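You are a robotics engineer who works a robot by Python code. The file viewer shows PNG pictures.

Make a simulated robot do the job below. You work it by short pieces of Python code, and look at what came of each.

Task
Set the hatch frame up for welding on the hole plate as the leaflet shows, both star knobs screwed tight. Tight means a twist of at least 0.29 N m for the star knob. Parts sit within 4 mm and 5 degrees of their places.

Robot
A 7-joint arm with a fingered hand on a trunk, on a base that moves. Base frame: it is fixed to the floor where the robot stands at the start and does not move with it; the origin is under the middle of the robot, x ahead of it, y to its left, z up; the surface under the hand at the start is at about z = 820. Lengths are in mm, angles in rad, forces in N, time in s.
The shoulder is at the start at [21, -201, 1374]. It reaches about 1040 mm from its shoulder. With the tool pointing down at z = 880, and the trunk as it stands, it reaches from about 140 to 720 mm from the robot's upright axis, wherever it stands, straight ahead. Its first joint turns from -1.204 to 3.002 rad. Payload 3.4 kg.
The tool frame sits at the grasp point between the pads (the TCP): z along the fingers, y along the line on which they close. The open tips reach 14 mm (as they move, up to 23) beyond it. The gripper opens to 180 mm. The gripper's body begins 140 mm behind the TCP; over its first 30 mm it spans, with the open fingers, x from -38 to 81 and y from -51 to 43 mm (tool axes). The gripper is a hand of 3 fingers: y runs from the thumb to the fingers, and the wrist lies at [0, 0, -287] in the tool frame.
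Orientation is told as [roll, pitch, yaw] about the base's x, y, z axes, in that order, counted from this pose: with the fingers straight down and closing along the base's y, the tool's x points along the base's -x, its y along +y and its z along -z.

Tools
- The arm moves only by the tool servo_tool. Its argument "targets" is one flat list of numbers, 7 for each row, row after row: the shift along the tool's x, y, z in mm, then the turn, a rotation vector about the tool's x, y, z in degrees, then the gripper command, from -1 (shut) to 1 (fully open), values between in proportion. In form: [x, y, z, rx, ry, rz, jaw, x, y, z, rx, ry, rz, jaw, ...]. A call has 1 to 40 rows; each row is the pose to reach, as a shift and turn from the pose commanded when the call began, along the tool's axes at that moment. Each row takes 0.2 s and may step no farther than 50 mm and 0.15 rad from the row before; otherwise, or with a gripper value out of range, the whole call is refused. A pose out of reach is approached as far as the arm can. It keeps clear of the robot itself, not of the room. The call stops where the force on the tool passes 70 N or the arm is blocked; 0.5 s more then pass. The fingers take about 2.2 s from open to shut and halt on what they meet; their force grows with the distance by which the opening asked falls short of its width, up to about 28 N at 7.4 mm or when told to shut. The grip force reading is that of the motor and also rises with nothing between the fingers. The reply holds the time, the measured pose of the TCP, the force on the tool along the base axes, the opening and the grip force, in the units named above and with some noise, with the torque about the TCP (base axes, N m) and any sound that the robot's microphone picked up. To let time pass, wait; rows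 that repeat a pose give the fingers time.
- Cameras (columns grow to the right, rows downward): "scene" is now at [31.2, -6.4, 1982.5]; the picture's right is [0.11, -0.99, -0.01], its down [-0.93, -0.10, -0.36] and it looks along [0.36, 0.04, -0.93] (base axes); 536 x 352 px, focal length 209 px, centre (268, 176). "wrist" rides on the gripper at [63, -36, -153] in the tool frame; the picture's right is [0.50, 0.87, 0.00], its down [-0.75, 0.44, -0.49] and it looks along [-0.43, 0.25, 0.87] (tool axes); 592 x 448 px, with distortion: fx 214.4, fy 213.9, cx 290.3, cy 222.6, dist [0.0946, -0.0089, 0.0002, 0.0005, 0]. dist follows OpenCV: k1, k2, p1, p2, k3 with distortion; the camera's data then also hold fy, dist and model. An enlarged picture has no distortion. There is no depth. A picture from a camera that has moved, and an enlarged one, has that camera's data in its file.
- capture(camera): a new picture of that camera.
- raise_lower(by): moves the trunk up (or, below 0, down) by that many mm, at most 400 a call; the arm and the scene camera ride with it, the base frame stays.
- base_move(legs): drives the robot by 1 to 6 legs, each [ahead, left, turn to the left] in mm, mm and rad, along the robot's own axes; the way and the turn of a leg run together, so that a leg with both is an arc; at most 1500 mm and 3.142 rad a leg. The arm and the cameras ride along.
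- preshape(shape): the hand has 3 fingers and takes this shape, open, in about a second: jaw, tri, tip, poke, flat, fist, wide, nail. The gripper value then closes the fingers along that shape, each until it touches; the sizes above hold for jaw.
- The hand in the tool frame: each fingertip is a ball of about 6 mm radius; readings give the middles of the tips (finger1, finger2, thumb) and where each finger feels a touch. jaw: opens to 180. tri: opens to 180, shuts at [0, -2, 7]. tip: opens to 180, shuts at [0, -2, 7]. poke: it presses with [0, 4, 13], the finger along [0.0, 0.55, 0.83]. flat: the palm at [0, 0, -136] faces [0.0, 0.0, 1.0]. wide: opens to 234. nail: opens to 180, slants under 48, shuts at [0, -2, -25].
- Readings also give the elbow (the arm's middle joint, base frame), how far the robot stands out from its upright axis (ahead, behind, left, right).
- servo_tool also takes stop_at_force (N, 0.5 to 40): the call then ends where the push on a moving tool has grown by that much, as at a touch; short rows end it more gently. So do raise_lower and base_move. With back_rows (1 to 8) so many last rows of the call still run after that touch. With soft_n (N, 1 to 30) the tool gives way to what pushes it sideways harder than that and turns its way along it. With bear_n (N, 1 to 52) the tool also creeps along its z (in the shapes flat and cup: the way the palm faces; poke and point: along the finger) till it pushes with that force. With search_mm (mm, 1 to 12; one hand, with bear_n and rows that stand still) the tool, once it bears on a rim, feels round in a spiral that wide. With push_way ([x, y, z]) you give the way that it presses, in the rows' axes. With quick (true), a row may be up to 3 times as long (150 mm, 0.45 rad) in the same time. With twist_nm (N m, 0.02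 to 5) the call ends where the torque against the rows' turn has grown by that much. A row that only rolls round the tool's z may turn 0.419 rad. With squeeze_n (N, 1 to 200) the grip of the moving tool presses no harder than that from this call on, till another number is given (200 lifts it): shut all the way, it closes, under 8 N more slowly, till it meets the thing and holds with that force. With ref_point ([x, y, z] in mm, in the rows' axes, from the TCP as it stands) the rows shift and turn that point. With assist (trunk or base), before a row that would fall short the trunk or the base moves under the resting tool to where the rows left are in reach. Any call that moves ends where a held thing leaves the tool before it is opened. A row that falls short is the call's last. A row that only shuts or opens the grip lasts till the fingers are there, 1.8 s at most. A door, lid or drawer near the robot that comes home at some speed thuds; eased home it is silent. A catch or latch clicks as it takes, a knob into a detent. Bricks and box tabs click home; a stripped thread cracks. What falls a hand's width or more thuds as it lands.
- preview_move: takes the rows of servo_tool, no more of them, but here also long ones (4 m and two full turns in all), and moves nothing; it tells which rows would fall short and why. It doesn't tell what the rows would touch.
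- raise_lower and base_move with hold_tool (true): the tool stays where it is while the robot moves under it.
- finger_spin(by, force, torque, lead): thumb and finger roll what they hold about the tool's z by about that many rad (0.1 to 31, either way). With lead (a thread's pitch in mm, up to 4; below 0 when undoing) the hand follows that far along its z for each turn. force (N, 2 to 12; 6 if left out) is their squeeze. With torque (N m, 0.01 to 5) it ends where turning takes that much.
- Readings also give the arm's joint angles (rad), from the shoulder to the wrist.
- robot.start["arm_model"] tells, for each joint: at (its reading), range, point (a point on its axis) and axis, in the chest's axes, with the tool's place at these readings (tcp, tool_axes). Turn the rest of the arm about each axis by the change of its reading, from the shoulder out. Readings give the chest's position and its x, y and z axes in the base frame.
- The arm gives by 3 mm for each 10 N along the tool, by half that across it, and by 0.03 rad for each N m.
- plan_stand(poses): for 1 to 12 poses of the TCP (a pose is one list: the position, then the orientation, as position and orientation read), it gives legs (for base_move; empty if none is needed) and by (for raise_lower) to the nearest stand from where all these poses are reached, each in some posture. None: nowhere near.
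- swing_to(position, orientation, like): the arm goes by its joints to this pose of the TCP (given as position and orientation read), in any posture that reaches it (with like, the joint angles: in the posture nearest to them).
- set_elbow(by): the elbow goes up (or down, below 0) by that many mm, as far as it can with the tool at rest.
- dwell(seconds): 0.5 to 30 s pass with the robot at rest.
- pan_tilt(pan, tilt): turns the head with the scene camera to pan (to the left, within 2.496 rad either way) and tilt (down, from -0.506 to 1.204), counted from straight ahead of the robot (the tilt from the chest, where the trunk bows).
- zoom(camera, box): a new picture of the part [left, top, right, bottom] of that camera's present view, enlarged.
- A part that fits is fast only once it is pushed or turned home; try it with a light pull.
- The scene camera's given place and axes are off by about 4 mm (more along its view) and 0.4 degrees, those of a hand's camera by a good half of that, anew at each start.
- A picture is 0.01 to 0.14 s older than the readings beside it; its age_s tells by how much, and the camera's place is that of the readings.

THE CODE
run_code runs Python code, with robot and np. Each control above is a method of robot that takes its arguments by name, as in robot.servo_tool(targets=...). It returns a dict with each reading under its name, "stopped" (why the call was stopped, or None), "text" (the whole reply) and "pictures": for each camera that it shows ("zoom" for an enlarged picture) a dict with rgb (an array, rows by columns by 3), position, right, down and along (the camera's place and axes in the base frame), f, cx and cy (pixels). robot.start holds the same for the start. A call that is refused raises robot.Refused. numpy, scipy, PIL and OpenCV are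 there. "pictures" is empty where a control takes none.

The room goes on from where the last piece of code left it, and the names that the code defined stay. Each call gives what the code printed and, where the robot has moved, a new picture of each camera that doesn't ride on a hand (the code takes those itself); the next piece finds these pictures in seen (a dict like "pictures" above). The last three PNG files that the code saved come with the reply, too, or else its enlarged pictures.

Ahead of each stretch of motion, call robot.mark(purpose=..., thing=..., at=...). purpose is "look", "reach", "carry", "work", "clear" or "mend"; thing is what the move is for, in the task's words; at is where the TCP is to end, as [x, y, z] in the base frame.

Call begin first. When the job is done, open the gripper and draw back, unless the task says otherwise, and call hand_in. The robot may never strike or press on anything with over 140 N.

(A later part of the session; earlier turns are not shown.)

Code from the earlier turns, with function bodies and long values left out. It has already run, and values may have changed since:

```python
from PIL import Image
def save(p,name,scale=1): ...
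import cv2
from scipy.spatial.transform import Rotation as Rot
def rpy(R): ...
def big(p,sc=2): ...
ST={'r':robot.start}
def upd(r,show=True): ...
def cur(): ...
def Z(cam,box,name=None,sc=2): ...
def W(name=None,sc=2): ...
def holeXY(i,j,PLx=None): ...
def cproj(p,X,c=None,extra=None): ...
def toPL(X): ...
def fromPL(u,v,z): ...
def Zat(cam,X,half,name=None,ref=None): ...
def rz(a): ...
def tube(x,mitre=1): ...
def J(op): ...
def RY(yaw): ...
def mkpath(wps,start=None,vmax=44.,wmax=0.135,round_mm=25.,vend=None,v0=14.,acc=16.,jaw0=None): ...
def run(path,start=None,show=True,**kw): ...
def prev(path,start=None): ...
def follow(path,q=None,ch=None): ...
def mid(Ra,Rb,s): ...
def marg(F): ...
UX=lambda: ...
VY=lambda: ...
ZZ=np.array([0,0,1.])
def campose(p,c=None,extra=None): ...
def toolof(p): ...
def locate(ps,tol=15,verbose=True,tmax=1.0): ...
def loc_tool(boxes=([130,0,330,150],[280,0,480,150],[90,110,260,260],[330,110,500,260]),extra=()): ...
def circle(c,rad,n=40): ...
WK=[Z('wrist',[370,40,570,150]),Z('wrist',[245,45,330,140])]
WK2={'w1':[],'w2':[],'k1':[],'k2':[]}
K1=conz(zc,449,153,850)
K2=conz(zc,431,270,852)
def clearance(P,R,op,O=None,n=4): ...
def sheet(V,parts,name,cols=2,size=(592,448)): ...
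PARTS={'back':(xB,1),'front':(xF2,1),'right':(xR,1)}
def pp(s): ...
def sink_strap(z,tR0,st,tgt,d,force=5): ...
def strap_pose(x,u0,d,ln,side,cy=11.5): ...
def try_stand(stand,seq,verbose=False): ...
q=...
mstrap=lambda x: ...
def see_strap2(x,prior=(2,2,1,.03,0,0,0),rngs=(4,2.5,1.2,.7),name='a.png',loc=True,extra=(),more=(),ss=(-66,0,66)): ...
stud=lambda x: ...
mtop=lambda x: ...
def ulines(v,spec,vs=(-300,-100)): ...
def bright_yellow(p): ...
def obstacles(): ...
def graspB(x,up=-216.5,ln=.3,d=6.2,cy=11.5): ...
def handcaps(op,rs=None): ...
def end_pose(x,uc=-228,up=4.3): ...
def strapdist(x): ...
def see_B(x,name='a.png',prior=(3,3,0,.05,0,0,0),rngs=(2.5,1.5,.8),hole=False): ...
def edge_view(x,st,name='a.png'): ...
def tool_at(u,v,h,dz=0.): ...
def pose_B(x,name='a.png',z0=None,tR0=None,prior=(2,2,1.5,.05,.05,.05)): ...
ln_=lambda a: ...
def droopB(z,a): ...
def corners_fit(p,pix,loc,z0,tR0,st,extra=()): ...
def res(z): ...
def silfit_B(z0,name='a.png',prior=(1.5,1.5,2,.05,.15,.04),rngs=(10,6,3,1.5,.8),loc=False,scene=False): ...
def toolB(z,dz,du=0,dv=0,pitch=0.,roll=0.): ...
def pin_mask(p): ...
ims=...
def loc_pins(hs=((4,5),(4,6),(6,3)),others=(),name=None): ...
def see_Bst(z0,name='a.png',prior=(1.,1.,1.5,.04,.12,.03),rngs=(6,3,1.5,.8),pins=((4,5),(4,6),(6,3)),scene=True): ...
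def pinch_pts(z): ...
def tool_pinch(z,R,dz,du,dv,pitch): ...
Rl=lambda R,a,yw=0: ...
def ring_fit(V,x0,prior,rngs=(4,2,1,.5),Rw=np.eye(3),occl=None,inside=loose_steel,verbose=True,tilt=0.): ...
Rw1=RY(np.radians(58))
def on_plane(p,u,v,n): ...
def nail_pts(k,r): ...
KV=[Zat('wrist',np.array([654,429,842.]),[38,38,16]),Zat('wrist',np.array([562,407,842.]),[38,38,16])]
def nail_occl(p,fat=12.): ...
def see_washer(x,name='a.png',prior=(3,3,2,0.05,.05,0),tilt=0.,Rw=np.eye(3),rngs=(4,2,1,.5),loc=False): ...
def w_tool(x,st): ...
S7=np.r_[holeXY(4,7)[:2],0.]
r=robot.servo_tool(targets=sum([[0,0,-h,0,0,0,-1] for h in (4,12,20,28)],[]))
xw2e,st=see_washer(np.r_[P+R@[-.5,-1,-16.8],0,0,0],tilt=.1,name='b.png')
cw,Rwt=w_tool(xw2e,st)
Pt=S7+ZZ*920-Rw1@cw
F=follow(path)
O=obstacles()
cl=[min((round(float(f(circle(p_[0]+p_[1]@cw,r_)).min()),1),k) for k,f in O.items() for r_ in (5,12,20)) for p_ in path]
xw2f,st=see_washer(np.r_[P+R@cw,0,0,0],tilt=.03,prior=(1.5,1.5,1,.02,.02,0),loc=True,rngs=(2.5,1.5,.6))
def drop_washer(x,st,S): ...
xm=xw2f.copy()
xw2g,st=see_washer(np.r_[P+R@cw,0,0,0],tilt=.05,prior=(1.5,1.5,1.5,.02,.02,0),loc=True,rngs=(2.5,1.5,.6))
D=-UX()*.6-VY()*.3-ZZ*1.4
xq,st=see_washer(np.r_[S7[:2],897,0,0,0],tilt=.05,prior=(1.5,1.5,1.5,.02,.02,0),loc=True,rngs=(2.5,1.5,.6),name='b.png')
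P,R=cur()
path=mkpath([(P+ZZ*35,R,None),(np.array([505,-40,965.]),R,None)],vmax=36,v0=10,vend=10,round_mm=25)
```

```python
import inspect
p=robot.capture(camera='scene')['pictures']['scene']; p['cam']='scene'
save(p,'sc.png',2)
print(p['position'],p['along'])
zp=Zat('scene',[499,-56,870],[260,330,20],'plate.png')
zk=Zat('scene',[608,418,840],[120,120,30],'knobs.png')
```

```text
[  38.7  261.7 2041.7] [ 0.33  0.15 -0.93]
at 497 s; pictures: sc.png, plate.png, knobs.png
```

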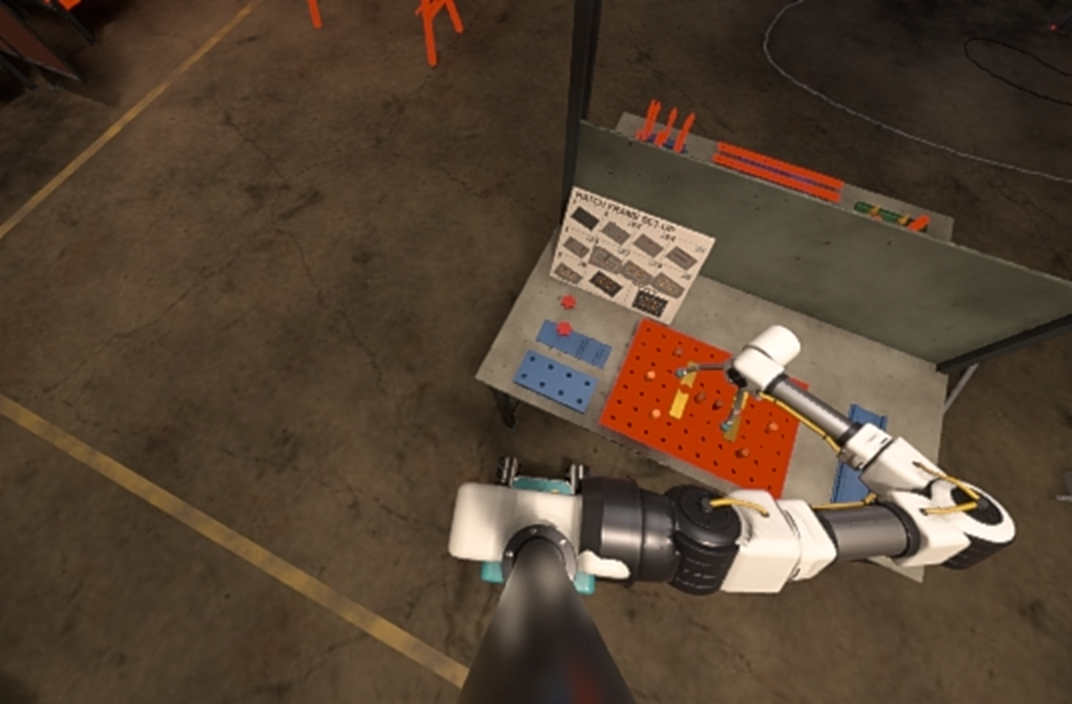

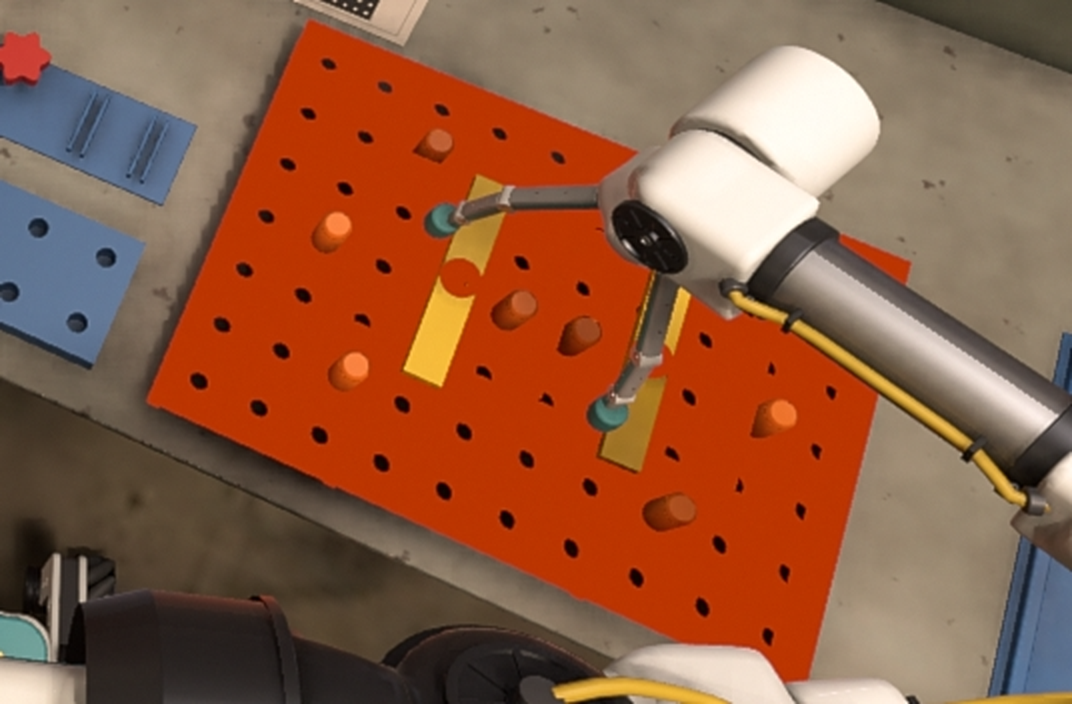

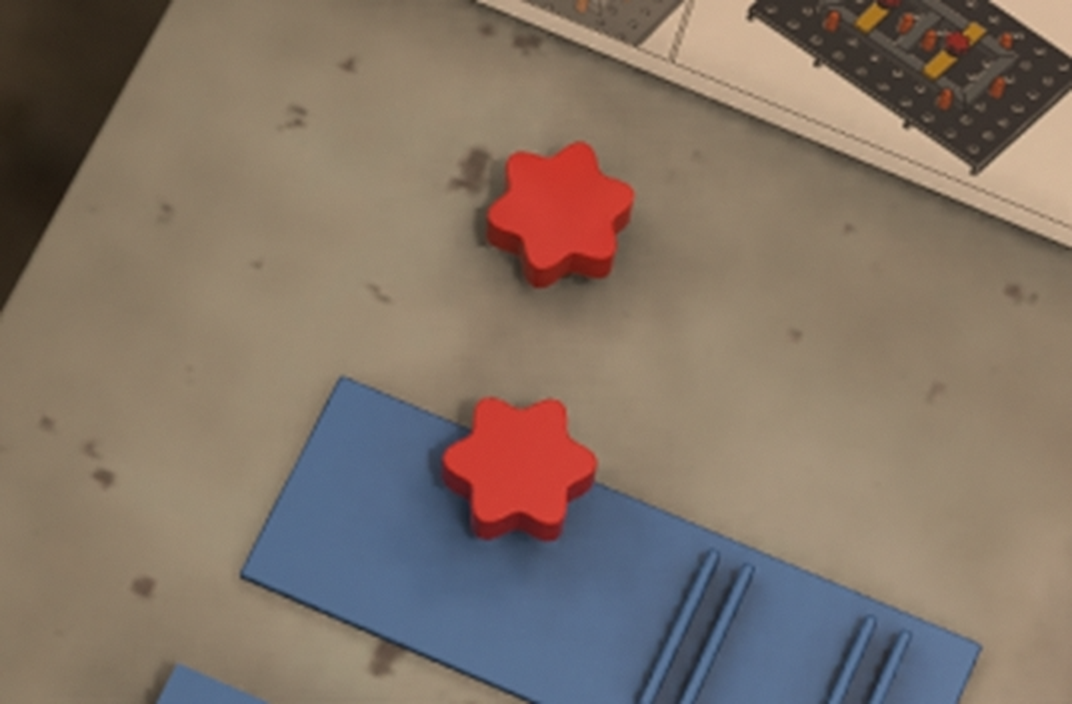

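```python
sv=[Zat('scene',fromPL(np.array(q)) if False else np.r_[holeXY(*h)[:2],875],[75,75,15]) for h in ((2,2),(6,2),(2,9),(6,9),(2,5),(6,6))]
zp=[Zat('scene',holeXY(*h),[80,80,10]) for h in ((1,2),(7,2),(7,9),(1,9),(7,5))]
locate(zp+sv)
```

```text
located by 57 holes: shift [ 0.17 -0.25 -0.13] turn [-0.1 -0.3  0. ] mrad; rms 0.13
at 497 s; pictures: 2427_zoom.png, 2429_zoom.png, 2431_zoom.png
```

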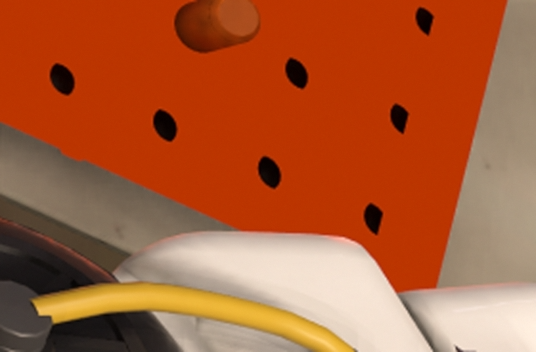

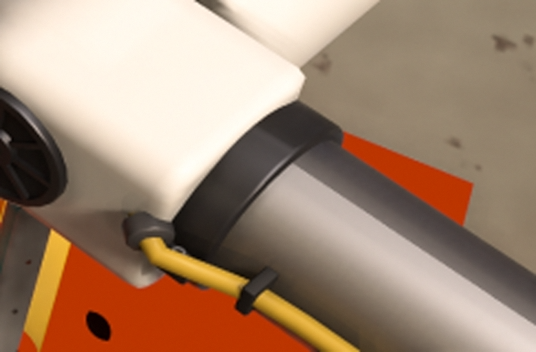

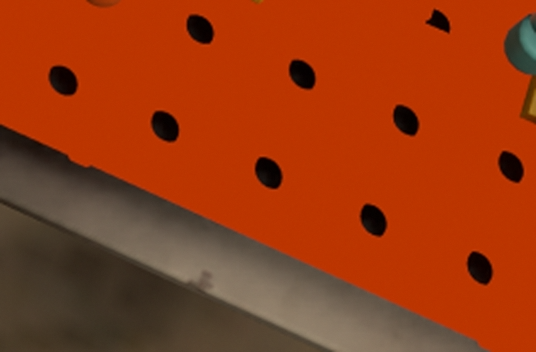

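```python
parts=[]
for k,(x,m) in PARTS.items(): parts+=tube(x,m)
sheet(sv,parts,'chk_scene.png',cols=3,size=(536,352))
st,ws=loc_tool()
wv=[Z('wrist',b) for b in ([60,0,300,182],[280,0,520,182],[40,140,280,322],[300,140,540,322])]
for v in wv: v['ex']=ws[0].get('ex',np.zeros(6))
sheet(wv,parts,'chk_wrist.png',cols=2,size=(700,530))
```

```text
located by 13 holes: shift [ 0.3   0.02 -0.63] turn [1.4 0.1 1.1] mrad; rms 0.07
at 497 s; pictures: chk_scene.png, chk_wrist.png
```

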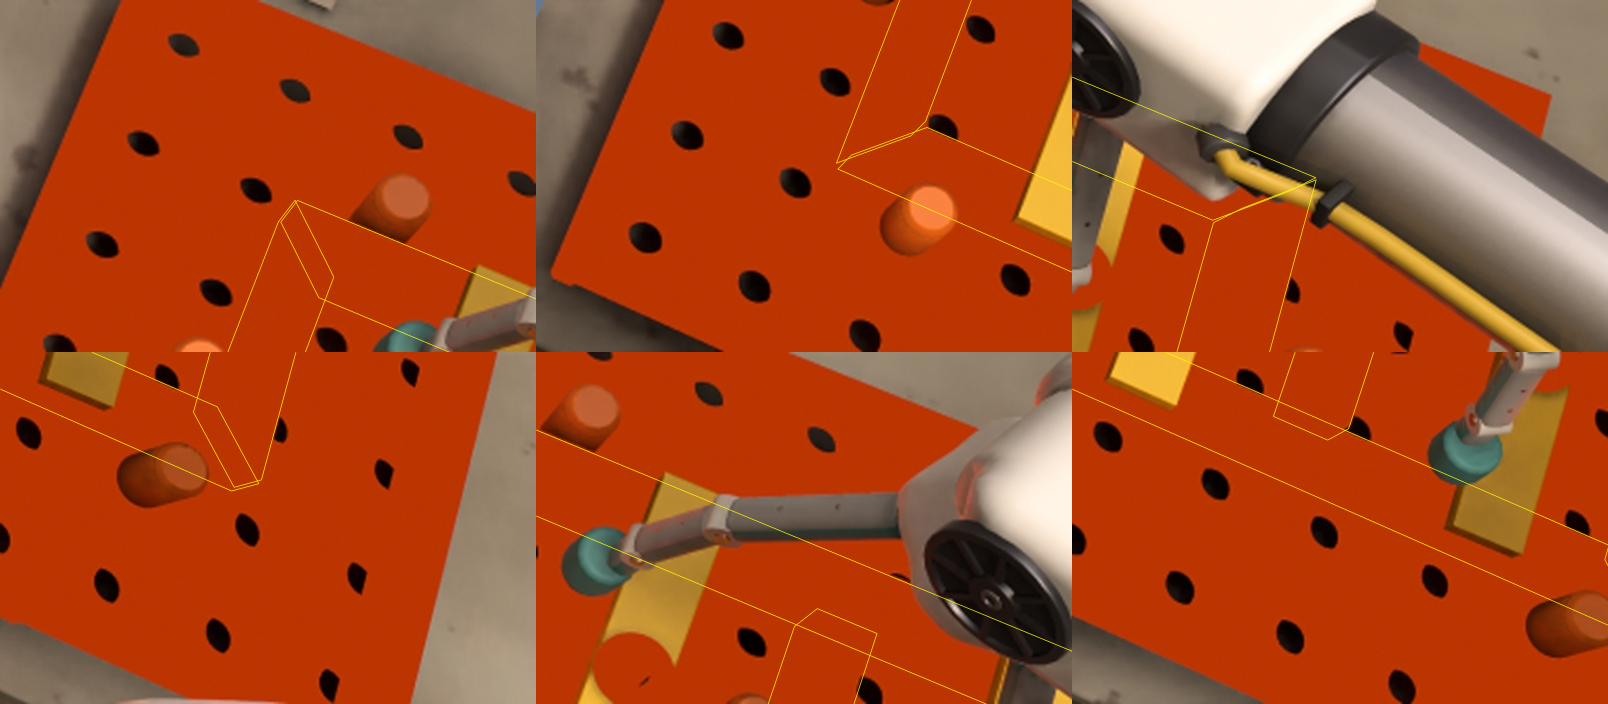

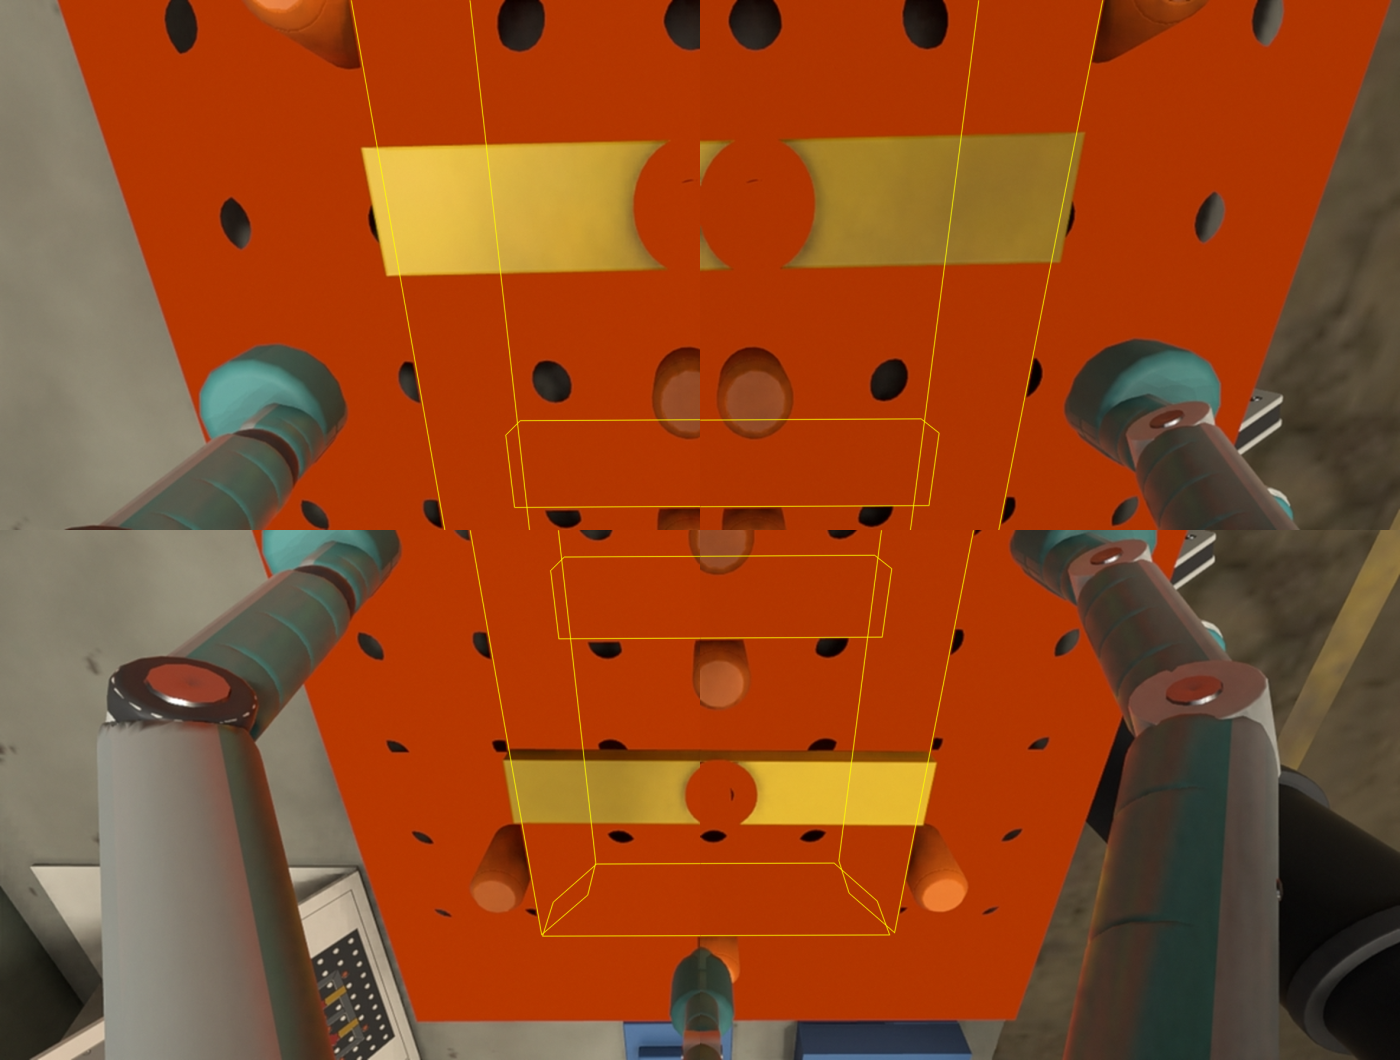

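```python
a=Z('scene',[270,115,350,165],'leaf.png',3)
print(type(KV),type(WK),type(WK2))
def desc(v):
    if isinstance(v,dict): return (v['cam'],v['rgb'].shape,np.round(v['position']).tolist(),round(v['f']))
    return [desc(x) for x in v]
print(desc(KV),desc(WK),desc(WK2))
fl=[]
for v in (KV,WK,WK2):
    fl+= [v] if isinstance(v,dict) else list(v)
ims=[cv2.resize(v['rgb'],(592,448)) for v in fl]
while len(ims)%3: ims.append(ims[0]*0)
Image.fromarray(np.vstack([np.hstack(ims[i:i+3]) for i in range(0,len(ims),3)])).save('kv.png')
```

```text
<class 'list'> <class 'list'> <class 'dict'>
Traceback (most recent call last):
  File "code267", line 6, in <module>
    print(desc(KV),desc(WK),desc(WK2))
                            ~~~~^^^^^
  File "code267", line 4, in desc
    if isinstance(v,dict): return (v['cam'],v['rgb'].shape,np.round(v['position']).tolist(),round(v['f']))
                                   ~^^^^^^^
KeyError: 'cam'
at 497 s; pictures: leaf.png
```

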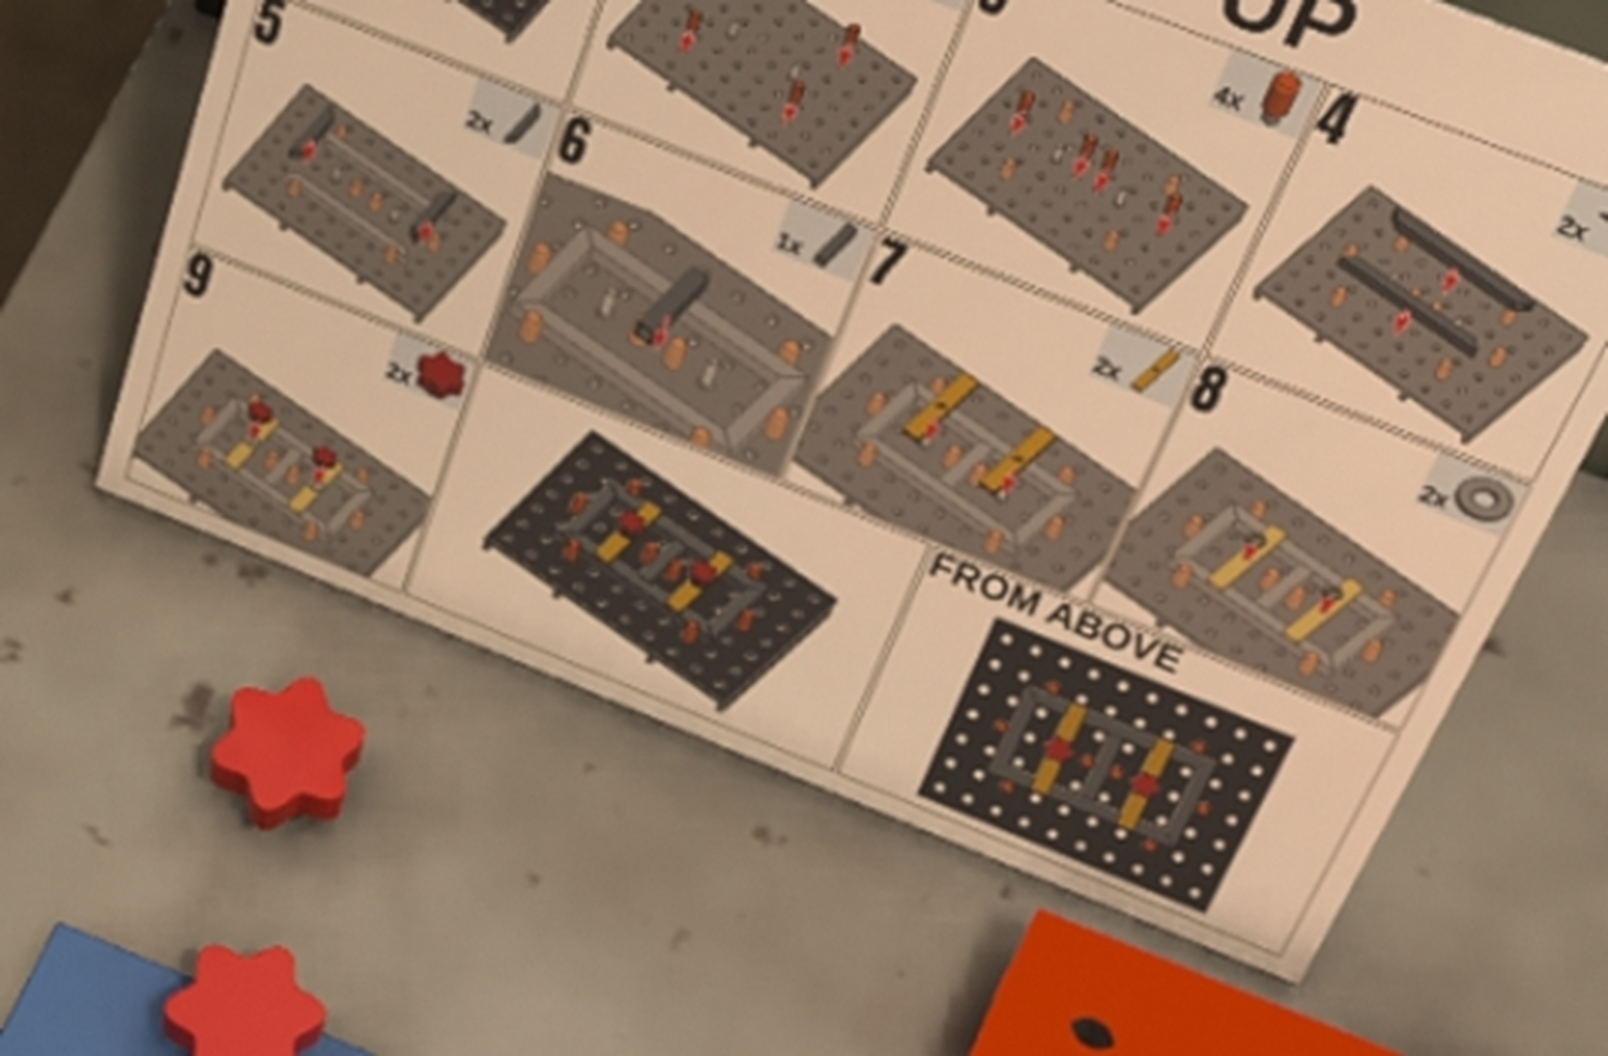

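```python
print(WK2.keys())
def flat(v):
    if isinstance(v,dict) and 'rgb' in v: return [v]
    if isinstance(v,dict): return [y for x in v.values() for y in flat(x)]
    return [y for x in v for y in flat(x)]
fl=flat(KV)+flat(WK)+flat(WK2)
for v in fl: print(v.get('cam'),v['rgb'].shape,np.round(v['position']).tolist(),round(v['f']),'ex' in v)
ims=[cv2.resize(v['rgb'],(440,333)) for v in fl]
while len(ims)%4: ims.append(ims[0]*0)
Image.fromarray(np.vstack([np.hstack(ims[i:i+4]) for i in range(0,len(ims),4)])).save('kv.png')
```

```text
dict_keys(['w1', 'w2', 'k1', 'k2'])
wrist (450, 592, 3) [555.0, 428.0, 1021.0] 953 False
wrist (450, 592, 3) [555.0, 428.0, 1021.0] 947 False
wrist (450, 592, 3) [651.0, 434.0, 1076.0] 725 False
wrist (450, 592, 3) [651.0, 434.0, 1076.0] 1105 False
wrist (450, 592, 3) [589.0, 473.0, 1081.0] 1470 False
wrist (450, 592, 3) [589.0, 474.0, 1016.0] 1112 False
wrist (450, 592, 3) [589.0, 473.0, 1081.0] 1271 False
wrist (450, 592, 3) [589.0, 474.0, 1016.0] 916 False
wrist (450, 592, 3) [589.0, 473.0, 1081.0] 847 False
wrist (450, 592, 3) [589.0, 474.0, 1016.0] 661 False
wrist (450, 592, 3) [636.0, 177.0, 1022.0] 1560 False
wrist (450, 592, 3) [606.0, 311.0, 1017.0] 842 False
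wrist (450, 592, 3) [636.0, 177.0, 1022.0] 1505 False
at 497 s; pictures: kv.png
```

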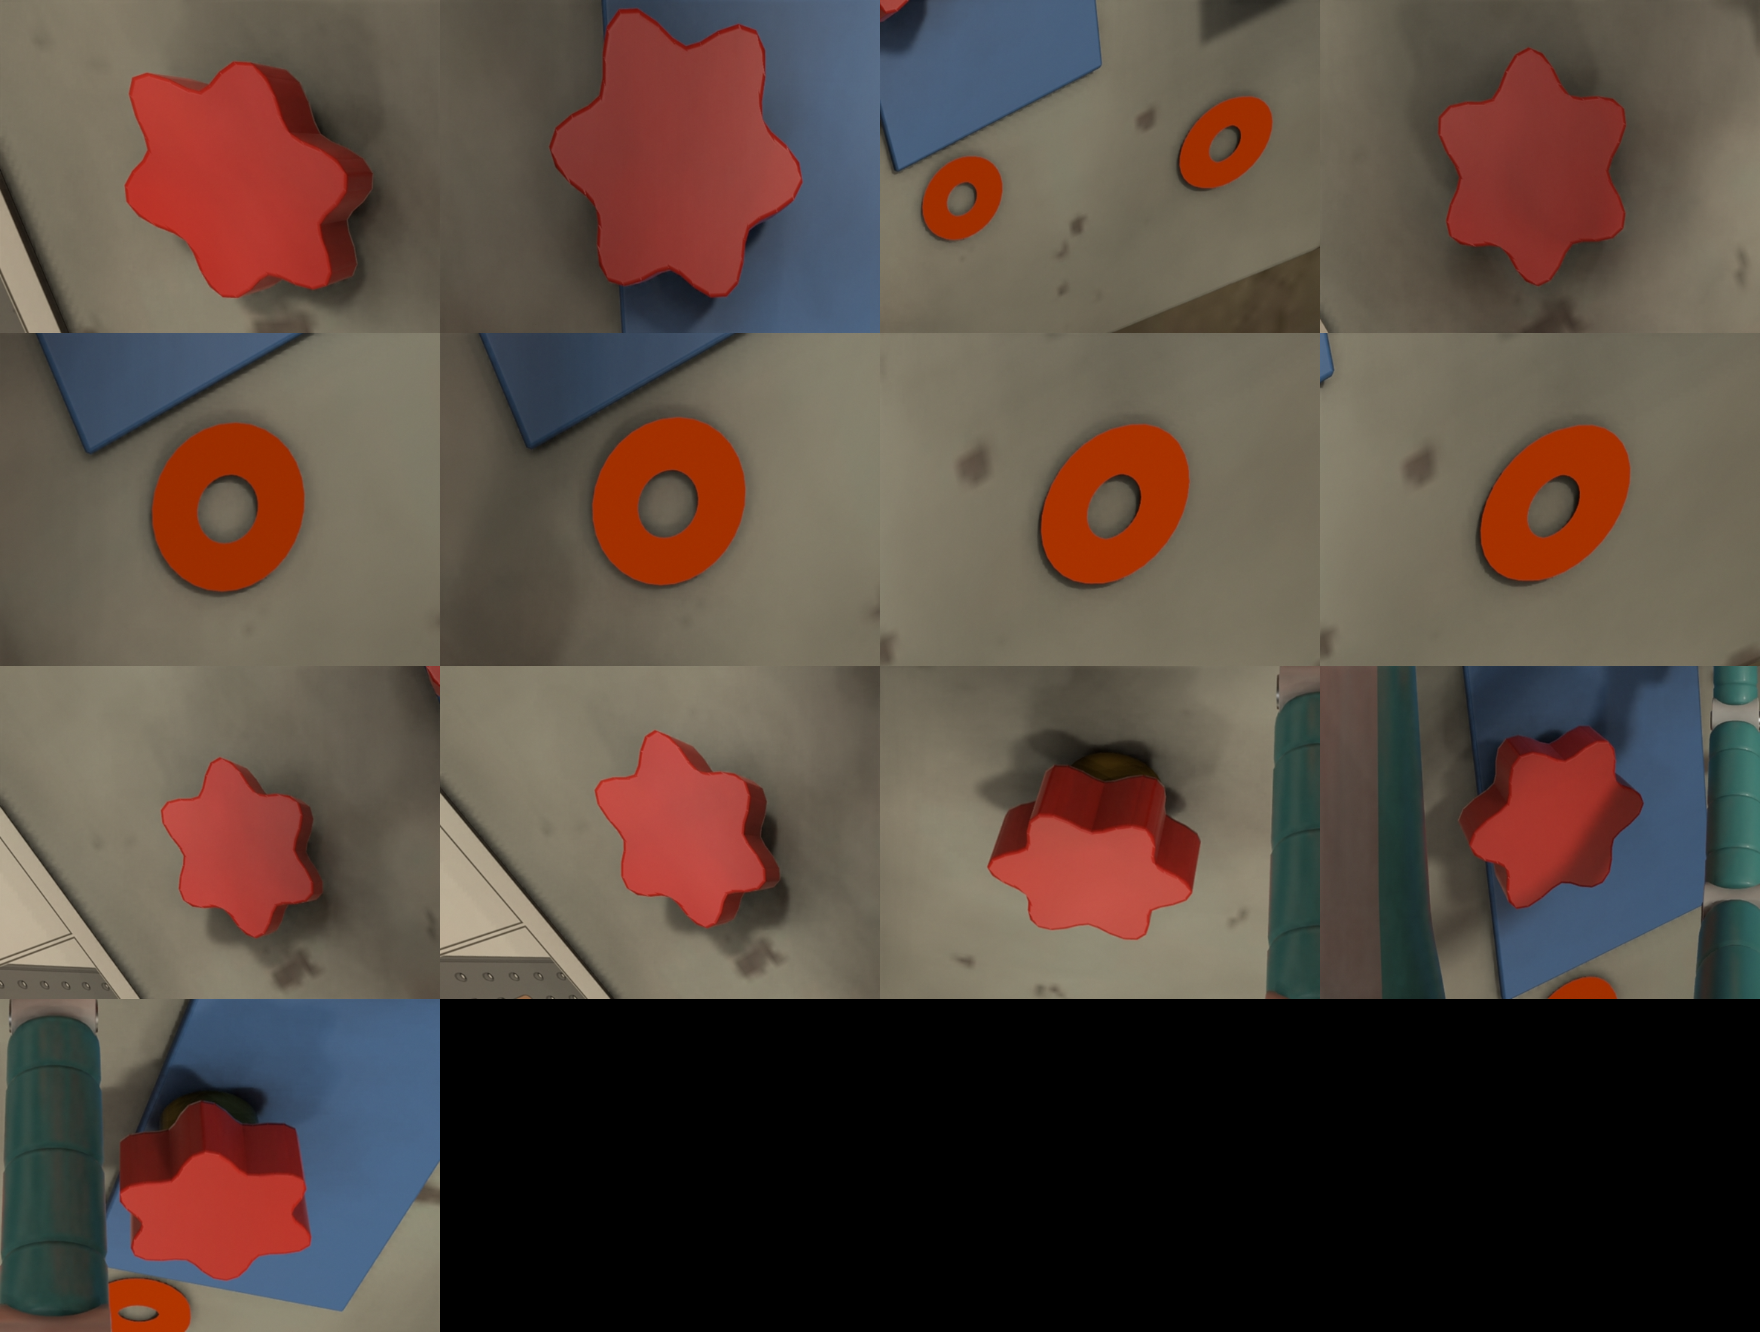

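```python
from scipy.optimize import least_squares
def knob_mask(p):
    I=p['rgb'].astype(float)+1; r,g,b=I[...,0],I[...,1],I[...,2]
    return (r>1.75*g)&(r>1.75*b)&(b>0.55*g)&(r>35)
def rays(p,uv):
    o,Rc=campose(p); x=(uv[:,0]-p['cx'])/p['f']; y=(uv[:,1]-p['cy'])/p['f']
    d=np.stack([x,y,np.ones(len(x))],1)@Rc.T; return o,d/np.linalg.norm(d,axis=1,keepdims=True)
def kcontour(p,X,mask=knob_mask,step=3):
    M=mask(p).astype(np.uint8); M=cv2.morphologyEx(M,cv2.MORPH_CLOSE,np.ones((5,5),np.uint8))
    n,lab,stt,cen=cv2.connectedComponentsWithStats(M); u=cproj(p,np.array(X,float))
    k=lab[int(np.clip(u[1],0,M.shape[0]-1)),int(np.clip(u[0],0,M.shape[1]-1))]
    if k==0: k=1+np.argmax(stt[1:,4])
    S=3; Mb=cv2.resize(cv2.GaussianBlur((lab==k).astype(np.float32),(0,0),1.0),None,fx=S,fy=S,interpolation=cv2.INTER_LINEAR)>0.5
    cs,_=cv2.findContours(Mb.astype(np.uint8),cv2.RETR_EXTERNAL,cv2.CHAIN_APPROX_NONE); c=max(cs,key=len)[::step*S,0].astype(float); c=(c+0.5)/S
    H_,W_=M.shape; return c[(c[:,0]>2)&(c[:,1]>2)&(c[:,0]<W_-2)&(c[:,1]<H_-2)]
KR=np.array([25,23.3,19.8,17.5])
def star_poly(rr,n=6):
    r=np.tile(np.r_[rr,rr[-2:0:-1]],6); a=np.arange(len(r))*2*np.pi/len(r); return np.stack([r*np.cos(a),r*np.sin(a)],1)
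def sd_star(Q,rr):
    a=np.arctan2(Q[...,1],Q[...,0]); a=np.abs((a+np.pi/6)%(np.pi/3)-np.pi/6); r=np.hypot(Q[...,0],Q[...,1]); q=np.stack([r*np.cos(a),r*np.sin(a)],-1)
    m=len(rr)-1; an=np.arange(m+1)*np.pi/6/m; V=np.stack([rr*np.cos(an),rr*np.sin(an)],1); best=np.full(r.shape,1e9)
    for i in range(m):
        e=V[i+1]-V[i]; t=np.clip((q-V[i])@e/(e@e),0,1); best=np.minimum(best,np.linalg.norm(q-V[i]-t[...,None]*e,axis=-1))
    i=np.minimum((a/(np.pi/6/m)).astype(int),m-1); e=V[i+1]-V[i]; w=q-V[i]; ins=(e[...,0]*w[...,1]-e[...,1]*w[...,0])>0
    return np.where(ins,-best,best)
def kres(x,o,d,rr,h,R0=np.eye(3),ns=13):
    Rk=R0@Rot.from_rotvec([x[4],x[5],0]).as_matrix()@rz(x[3]); oo=(o-x[:3])@Rk; dd=d@Rk
    zs=np.linspace(-h,0,ns); t=(zs[None]-oo[2])/dd[:,2:3]; Q=oo[None,None,:2]+t[...,None]*dd[:,None,:2]
    return sd_star(Q,rr).min(1)
k1v=[fl[0],fl[3],fl[8],fl[9],fl[10]]; k2v=[fl[1],fl[11],fl[12]]
print(K1,K2)
def fit_shape(vs,X,yaw0s=np.radians([0,15,30,45])):
    obs=[rays(v,kcontour(v,X)) for v in vs]; best=None
    for y0 in yaw0s:
        def res(y):
            x=np.r_[y[:4],0,0]; out=[]
            for i,(o,d) in enumerate(obs): out.append(kres(x,o+y[9+3*i:12+3*i],d,y[4:8],y[8]))
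            return np.r_[np.concatenate(out)/0.5,y[9:]/0.8]
        s=least_squares(res,np.r_[X,y0,KR,15,np.zeros(3*len(obs))],loss='soft_l1',f_scale=1.0)
        if best is None or s.cost<best.cost: best=s
    print(best.x[:9].round(2),np.degrees(best.x[3])%60,best.x[9:].reshape(-1,3).round(1).tolist(),np.median(np.abs(best.fun))*0.5); return best.x
f1=fit_shape(k1v,np.array([654,429,851.])); f2=fit_shape(k2v,np.array([562.5,407,853.]))
```

```text
[653.72 429.13 850.  ] [562.47 406.99 852.  ]
[654.32 429.5  849.64   0.07  24.96  23.13  19.57  17.74  14.88] 3.884019535003909 [[0.0, -0.2, -0.0], [0.1, 0.3, -2.3], [-0.7, -1.0, -0.0], [0.1, 0.6, 0.8], [0.3, 0.1, 0.3]] 0.0904381396902448
[560.96 406.65 853.25  -0.15  25.05  23.17  19.56  17.78  14.7 ] 51.412981235338705 [[-0.0, -0.3, -0.6], [-0.3, 0.1, 0.5], [0.4, 0.2, 0.1]] 0.09639048693147532
at 497 s; pictures: none, as the robot has not moved
```

```python
KR=np.array([25,23.15,19.57,17.76]); KH=14.9
def kpose(x,R0=np.eye(3)): return R0@Rot.from_rotvec([x[4],x[5],0]).as_matrix()@rz(x[3])
def draw_knob(p,x,R0=np.eye(3),sc=2,hub=(10,30),off=np.zeros(3),im=None):
    im=big(p,sc) if im is None else im; Rk=kpose(x,R0); S=star_poly(KR)
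    L=[np.c_[S,np.zeros(len(S))],np.c_[S,np.full(len(S),-KH)],circle([0,0,-hub[1]],hub[0])]
    for P,c in zip(L,[(255,255,0),(0,255,255),(0,255,0)]):
        uv=cproj(p,P@Rk.T+x[:3]-off)*sc; cv2.polylines(im,[np.round((uv-0.5)*16).astype(np.int32)],True,c,1,cv2.LINE_AA,4)
    return im
a=draw_knob(fl[10],np.r_[f1[:4],0,0],off=f1[21:24],hub=(11.5,30)); b=draw_knob(fl[12],np.r_[f2[:4],0,0],off=f2[15:18],hub=(11.5,30))
g=lambda im:(255*(im/255.)**0.6).astype(np.uint8)
Image.fromarray(np.hstack([g(a)[100:800,200:1000],g(b)[150:850,200:1000]])).save('a.png')
```

```text
at 497 s; pictures: a.png
```

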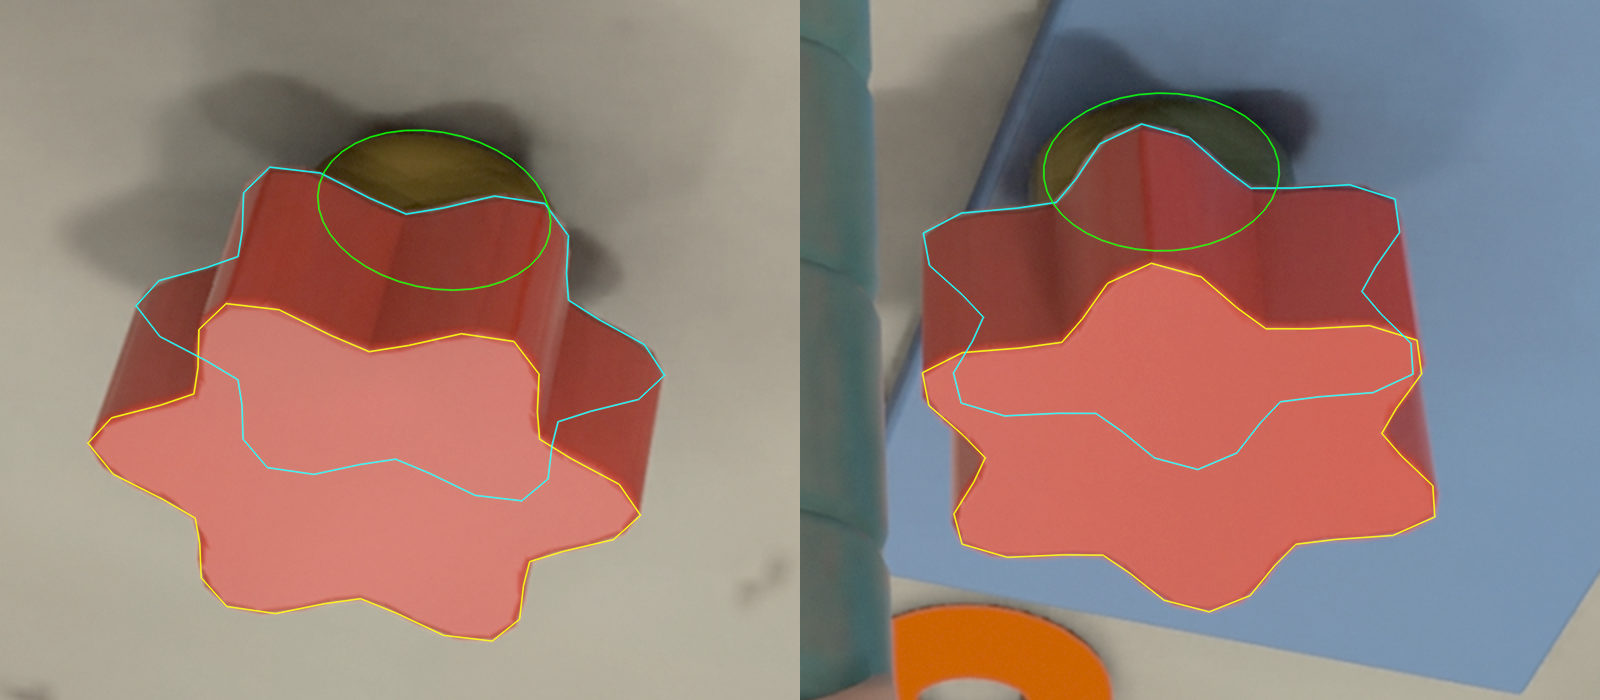

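```python
xK1=np.r_[f1[:2],850.0,f1[3],0,0]; xK2=np.r_[f2[:2],853.0,f2[3],0,0]
O=obstacles(); print(list(O))
for yw in (51.4,111.4,171.4):
    Rk=RY(np.radians(yw)); Ph=np.r_[xK2[:2],xK2[2]+32]
    path=mkpath([(np.r_[xK2[:2]+[-8,-70],945],mid(cur()[1],Rk,0.9),J(64)),(Ph,Rk,J(62))],round_mm=50)
    F=follow(path); print(yw,len(path),F[-1].round(2),marg(F).round(2))
    path2=mkpath([(np.r_[xK2[:2],950],Rk,J(62)),(np.r_[S7[:2],965],RY(np.radians(121)),None)],start=(Ph,Rk))
    F2=follow(path2,F[-1,:7]); print('   ',F2[-1].round(2),marg(F2).round(2))
    print('   ',clearance(np.r_[xK2[:2],xK2[2]],Rk,62,O,6))
```

```text
['plate', 'block', 'tray', 'bench', 'k1', 'k2', 'leaf', 'pin23', 'pin28', 'pin63', 'pin68', 'pin45', 'pin46', 'pin42', 'pin49', 'stud4', 'stud7', 'back', 'front', 'right', 'left', 'cross', 'strap0', 'strap1']
51.4 13 [   1.08    0.34   -1.57    1.47    1.12   -1.37   -1.      0.    430.49   73.31 1257.25] [1.88 0.75 1.   0.37 1.65 0.53 1.5 ]
    [   1.03    1.61   -1.57    2.07    1.31   -1.09   -2.86    0.    214.   -292.23 1424.6 ] [1.76 0.75 0.9  0.37 1.55 0.59 0.14]
    {'k2': 4.1, 'tray': 17.8, 'bench': 19.8, 'k1': 44.5, 'block': 54.5, 'leaf': 115.2}
111.4 13 [   1.12    0.35   -1.63    1.47    1.16   -1.33   -2.03    0.    436.77   74.3  1270.1 ] [1.83 0.75 0.93 0.37 1.65 0.56 0.97]
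    [   1.04    1.61   -1.58    2.07    1.31   -1.09   -2.86    0.    213.94 -292.25 1424.49] [1.73 0.75 0.88 0.37 1.55 0.62 0.14]
    {'k2': 3.5, 'k1': 17.4, 'tray': 17.8, 'bench': 19.8, 'block': 61.0, 'leaf': 106.4}
171.4 18 [   1.51    0.23   -2.21    1.49    1.55   -0.91   -2.97    0.44  467.02  124.47 1390.19] [1.46 0.63 0.35 0.37 1.31 0.6  0.03]
    [   1.16    1.61   -1.7     2.07    1.31   -1.09   -2.86    0.    213.18 -292.48 1423.01] [1.45 0.63 0.35 0.37 1.3  0.81 0.03]
    {'k2': 4.1, 'tray': 17.8, 'bench': 19.8, 'k1': 44.5, 'block': 54.5, 'leaf': 115.2}
at 497 s; pictures: none, as the robot has not moved
```

```python
Rk=RY(xK2[3]+np.radians(60)); print(np.degrees(xK2[3])+60)
Ph=np.r_[xK2[:2],xK2[2]+30]
path=mkpath([(np.r_[xK2[:2]+[-8,-70],945],mid(cur()[1],Rk,0.9),J(64)),(Ph,Rk,J(62))],round_mm=50)
r=prev(path)
print([min(clearance(P,R,(j+1)*90,O,1).items(),key=lambda kv:kv[1]) for P,R,j in path])
robot.mark(purpose='reach',thing='star knob',at=[float(xK2[0]),float(xK2[1]),float(xK2[2]-1)])
run(path)
w=W('w.png')
v=Zat('wrist',xK2[:3]-[0,0,8],[42,42,20],'a.png')
```

```text
51.412981235338705
13 rows: every row is in reach
fingertips at the last pose, as now bent (base frame): [[473.0, 374.0, 876.0], [577.0, 504.0, 877.0], [637.0, 349.0, 876.0]]
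[('stud4', 58.3), ('pin42', 47.3), ('pin42', 47.2), ('pin23', 42.6), ('pin42', 45.6), ('pin42', 53.6), ('plate', 75.5), ('plate', 88.8), ('k2', 79.8), ('k2', 60.6), ('k2', 40.4), ('k2', 25.5), ('k2', 19.0)]
t 500.5 stop None pos [559.9, 409.4, 882.1] ori [-0.001, -0.003, 0.898] F [0.5, 0.6, -0.3] M [-0.01, -0.01, -0.01] open 61.2 gf 0.2
    fingertips: [[32.0, 18.0, 7.0], [-32.0, 17.6, 7.8], [-0.1, -38.5, 7.8]] | joint angles: [1.037, 0.337, -1.515, 1.478, 1.072, -1.407, -1.002] | joints allow a turn about the tool's z of: [4.887, -2.094] | stops so far: 1
at 501 s; pictures: scene, w.png, a.png
```

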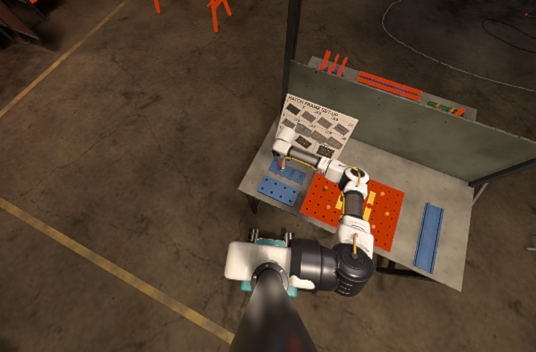

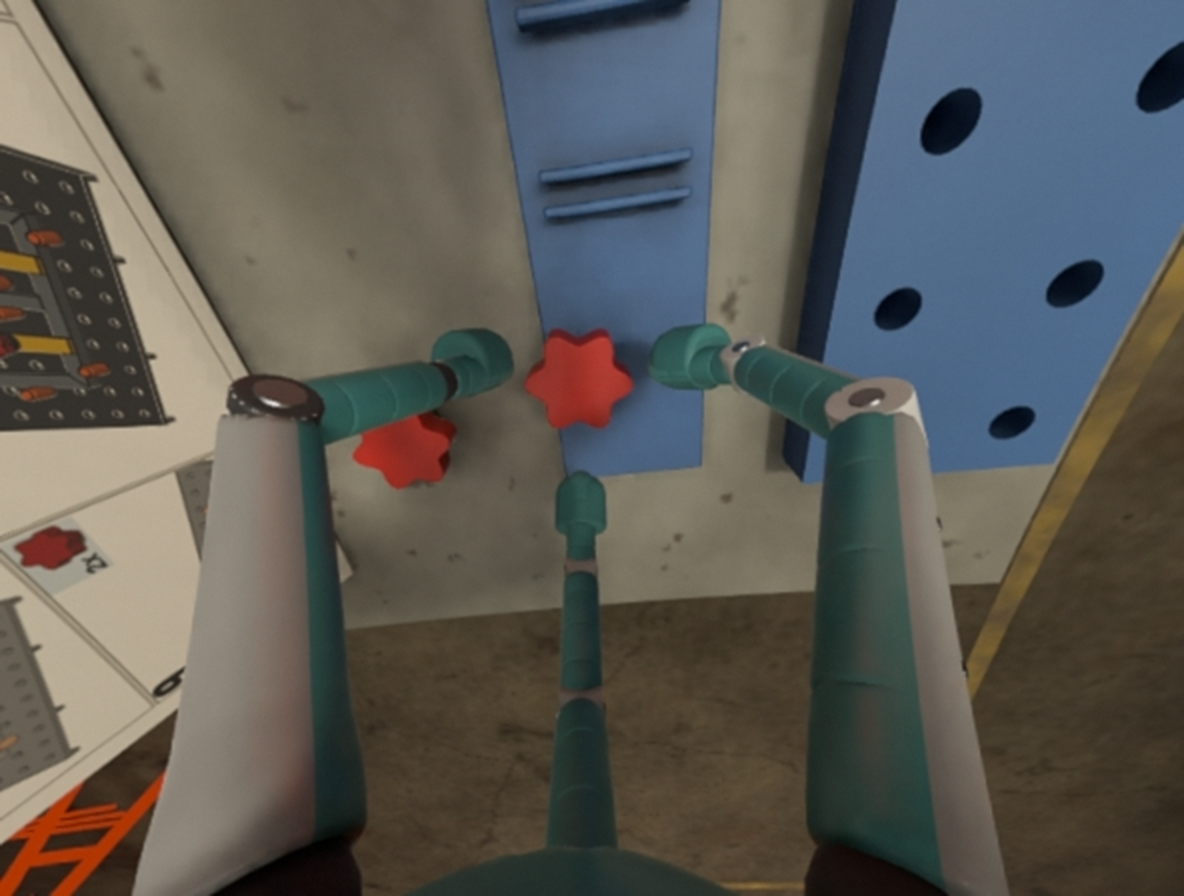

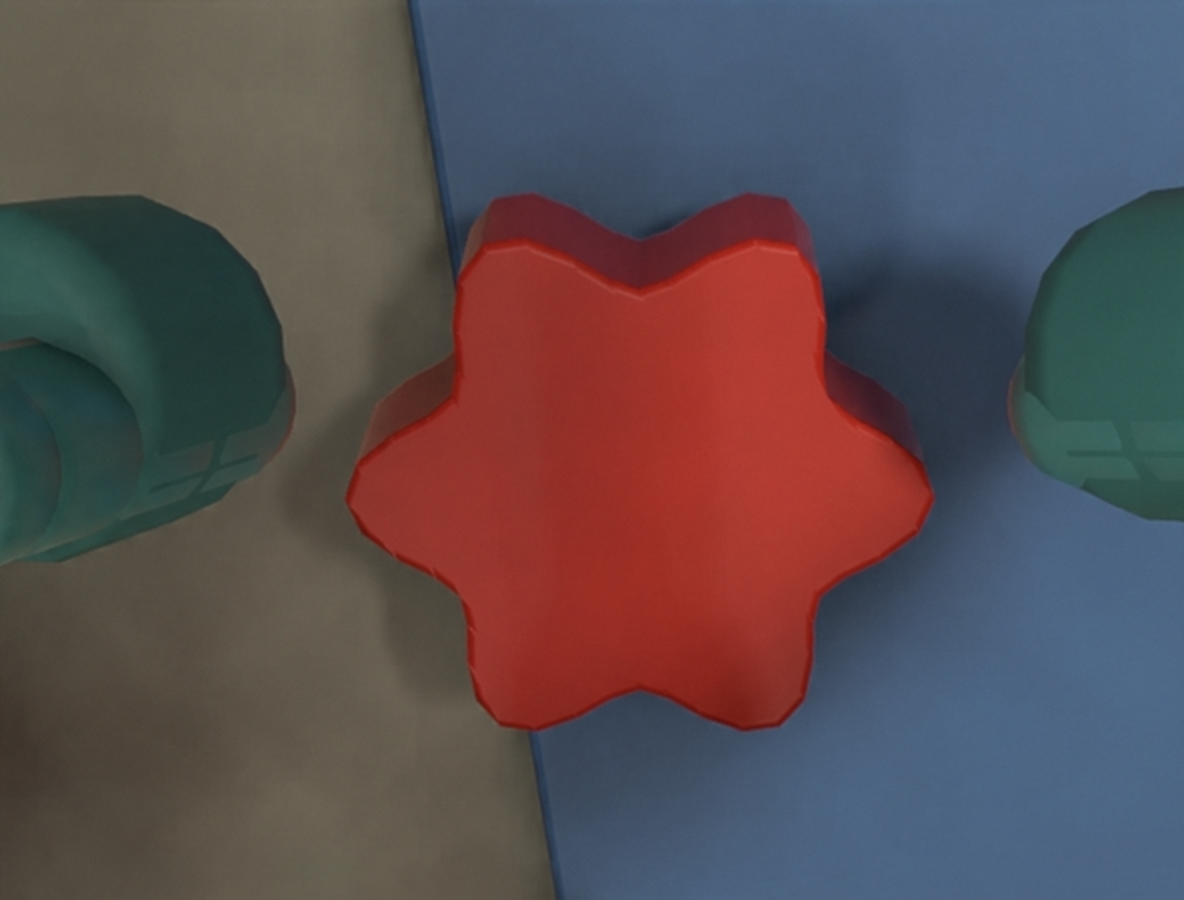

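```python
def occl_filter(p,c,occ,pad=4):
    keep=np.ones(len(c),bool)
    for o in occ:
        h=cv2.convexHull(cproj(p,o).astype(np.float32))
        keep&=np.array([cv2.pointPolygonTest(h,(float(a),float(b)),True)<-pad for a,b in c])
    return c[keep]
def fit_knob(views,x0,prior=(3,3,2,.2,1e-4,1e-4),occ=(),R0=np.eye(3),verbose=True):
    x0=np.array(x0,float); prior=np.array(prior,float)
    obs=[rays(v,occl_filter(v,kcontour(v,x0[:3]),occ)) for v in views]
    def data(x): return np.concatenate([kres(x,o,d,KR,KH,R0) for o,d in obs])
    x=x0.copy()
    for sc in (1.0,0.4,0.15):
        def res(x):
            d=data(x); d=np.sign(d)*sc*np.sqrt(np.log1p((d/sc)**2)); return np.r_[d/0.15/np.sqrt(1+len(d)/40),(x-x0)/prior]
        s=least_squares(res,x,x_scale=prior); x=s.x
    d=data(x); sd=np.sqrt(np.diag(np.linalg.inv(s.jac.T@s.jac)))
    if verbose: print('knob',x[:3].round(2),'yaw/tilt deg',np.degrees(x[3:]).round(2),'sd',sd[:3].round(2),np.degrees(sd[3:]).round(2),'n',len(d),'med',np.median(np.abs(d)).round(3))
    return x
x=fit_knob([v],xK2); Pt,Rt=toolof(v); print(Pt.round(2),rpy(Rt).round(4),'knob in tool',(Rt.T@(x[:3]-Pt)).round(2), 'meas',cur()[0])
Image.fromarray(draw_knob(v,x)).save('a.png')
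```

```text
knob [559.79 407.52 852.69] yaw/tilt deg [-8.68  0.   -0.  ] sd [0.06 0.14 0.34] [0.17 0.01 0.01] n 285 med 0.118
[558.75 409.67 882.66] [ 0.  -0.   0.9] knob in tool [ 1.12 -2.16 29.97] meas [559.9 409.4 882.1]
at 501 s; pictures: a.png
```

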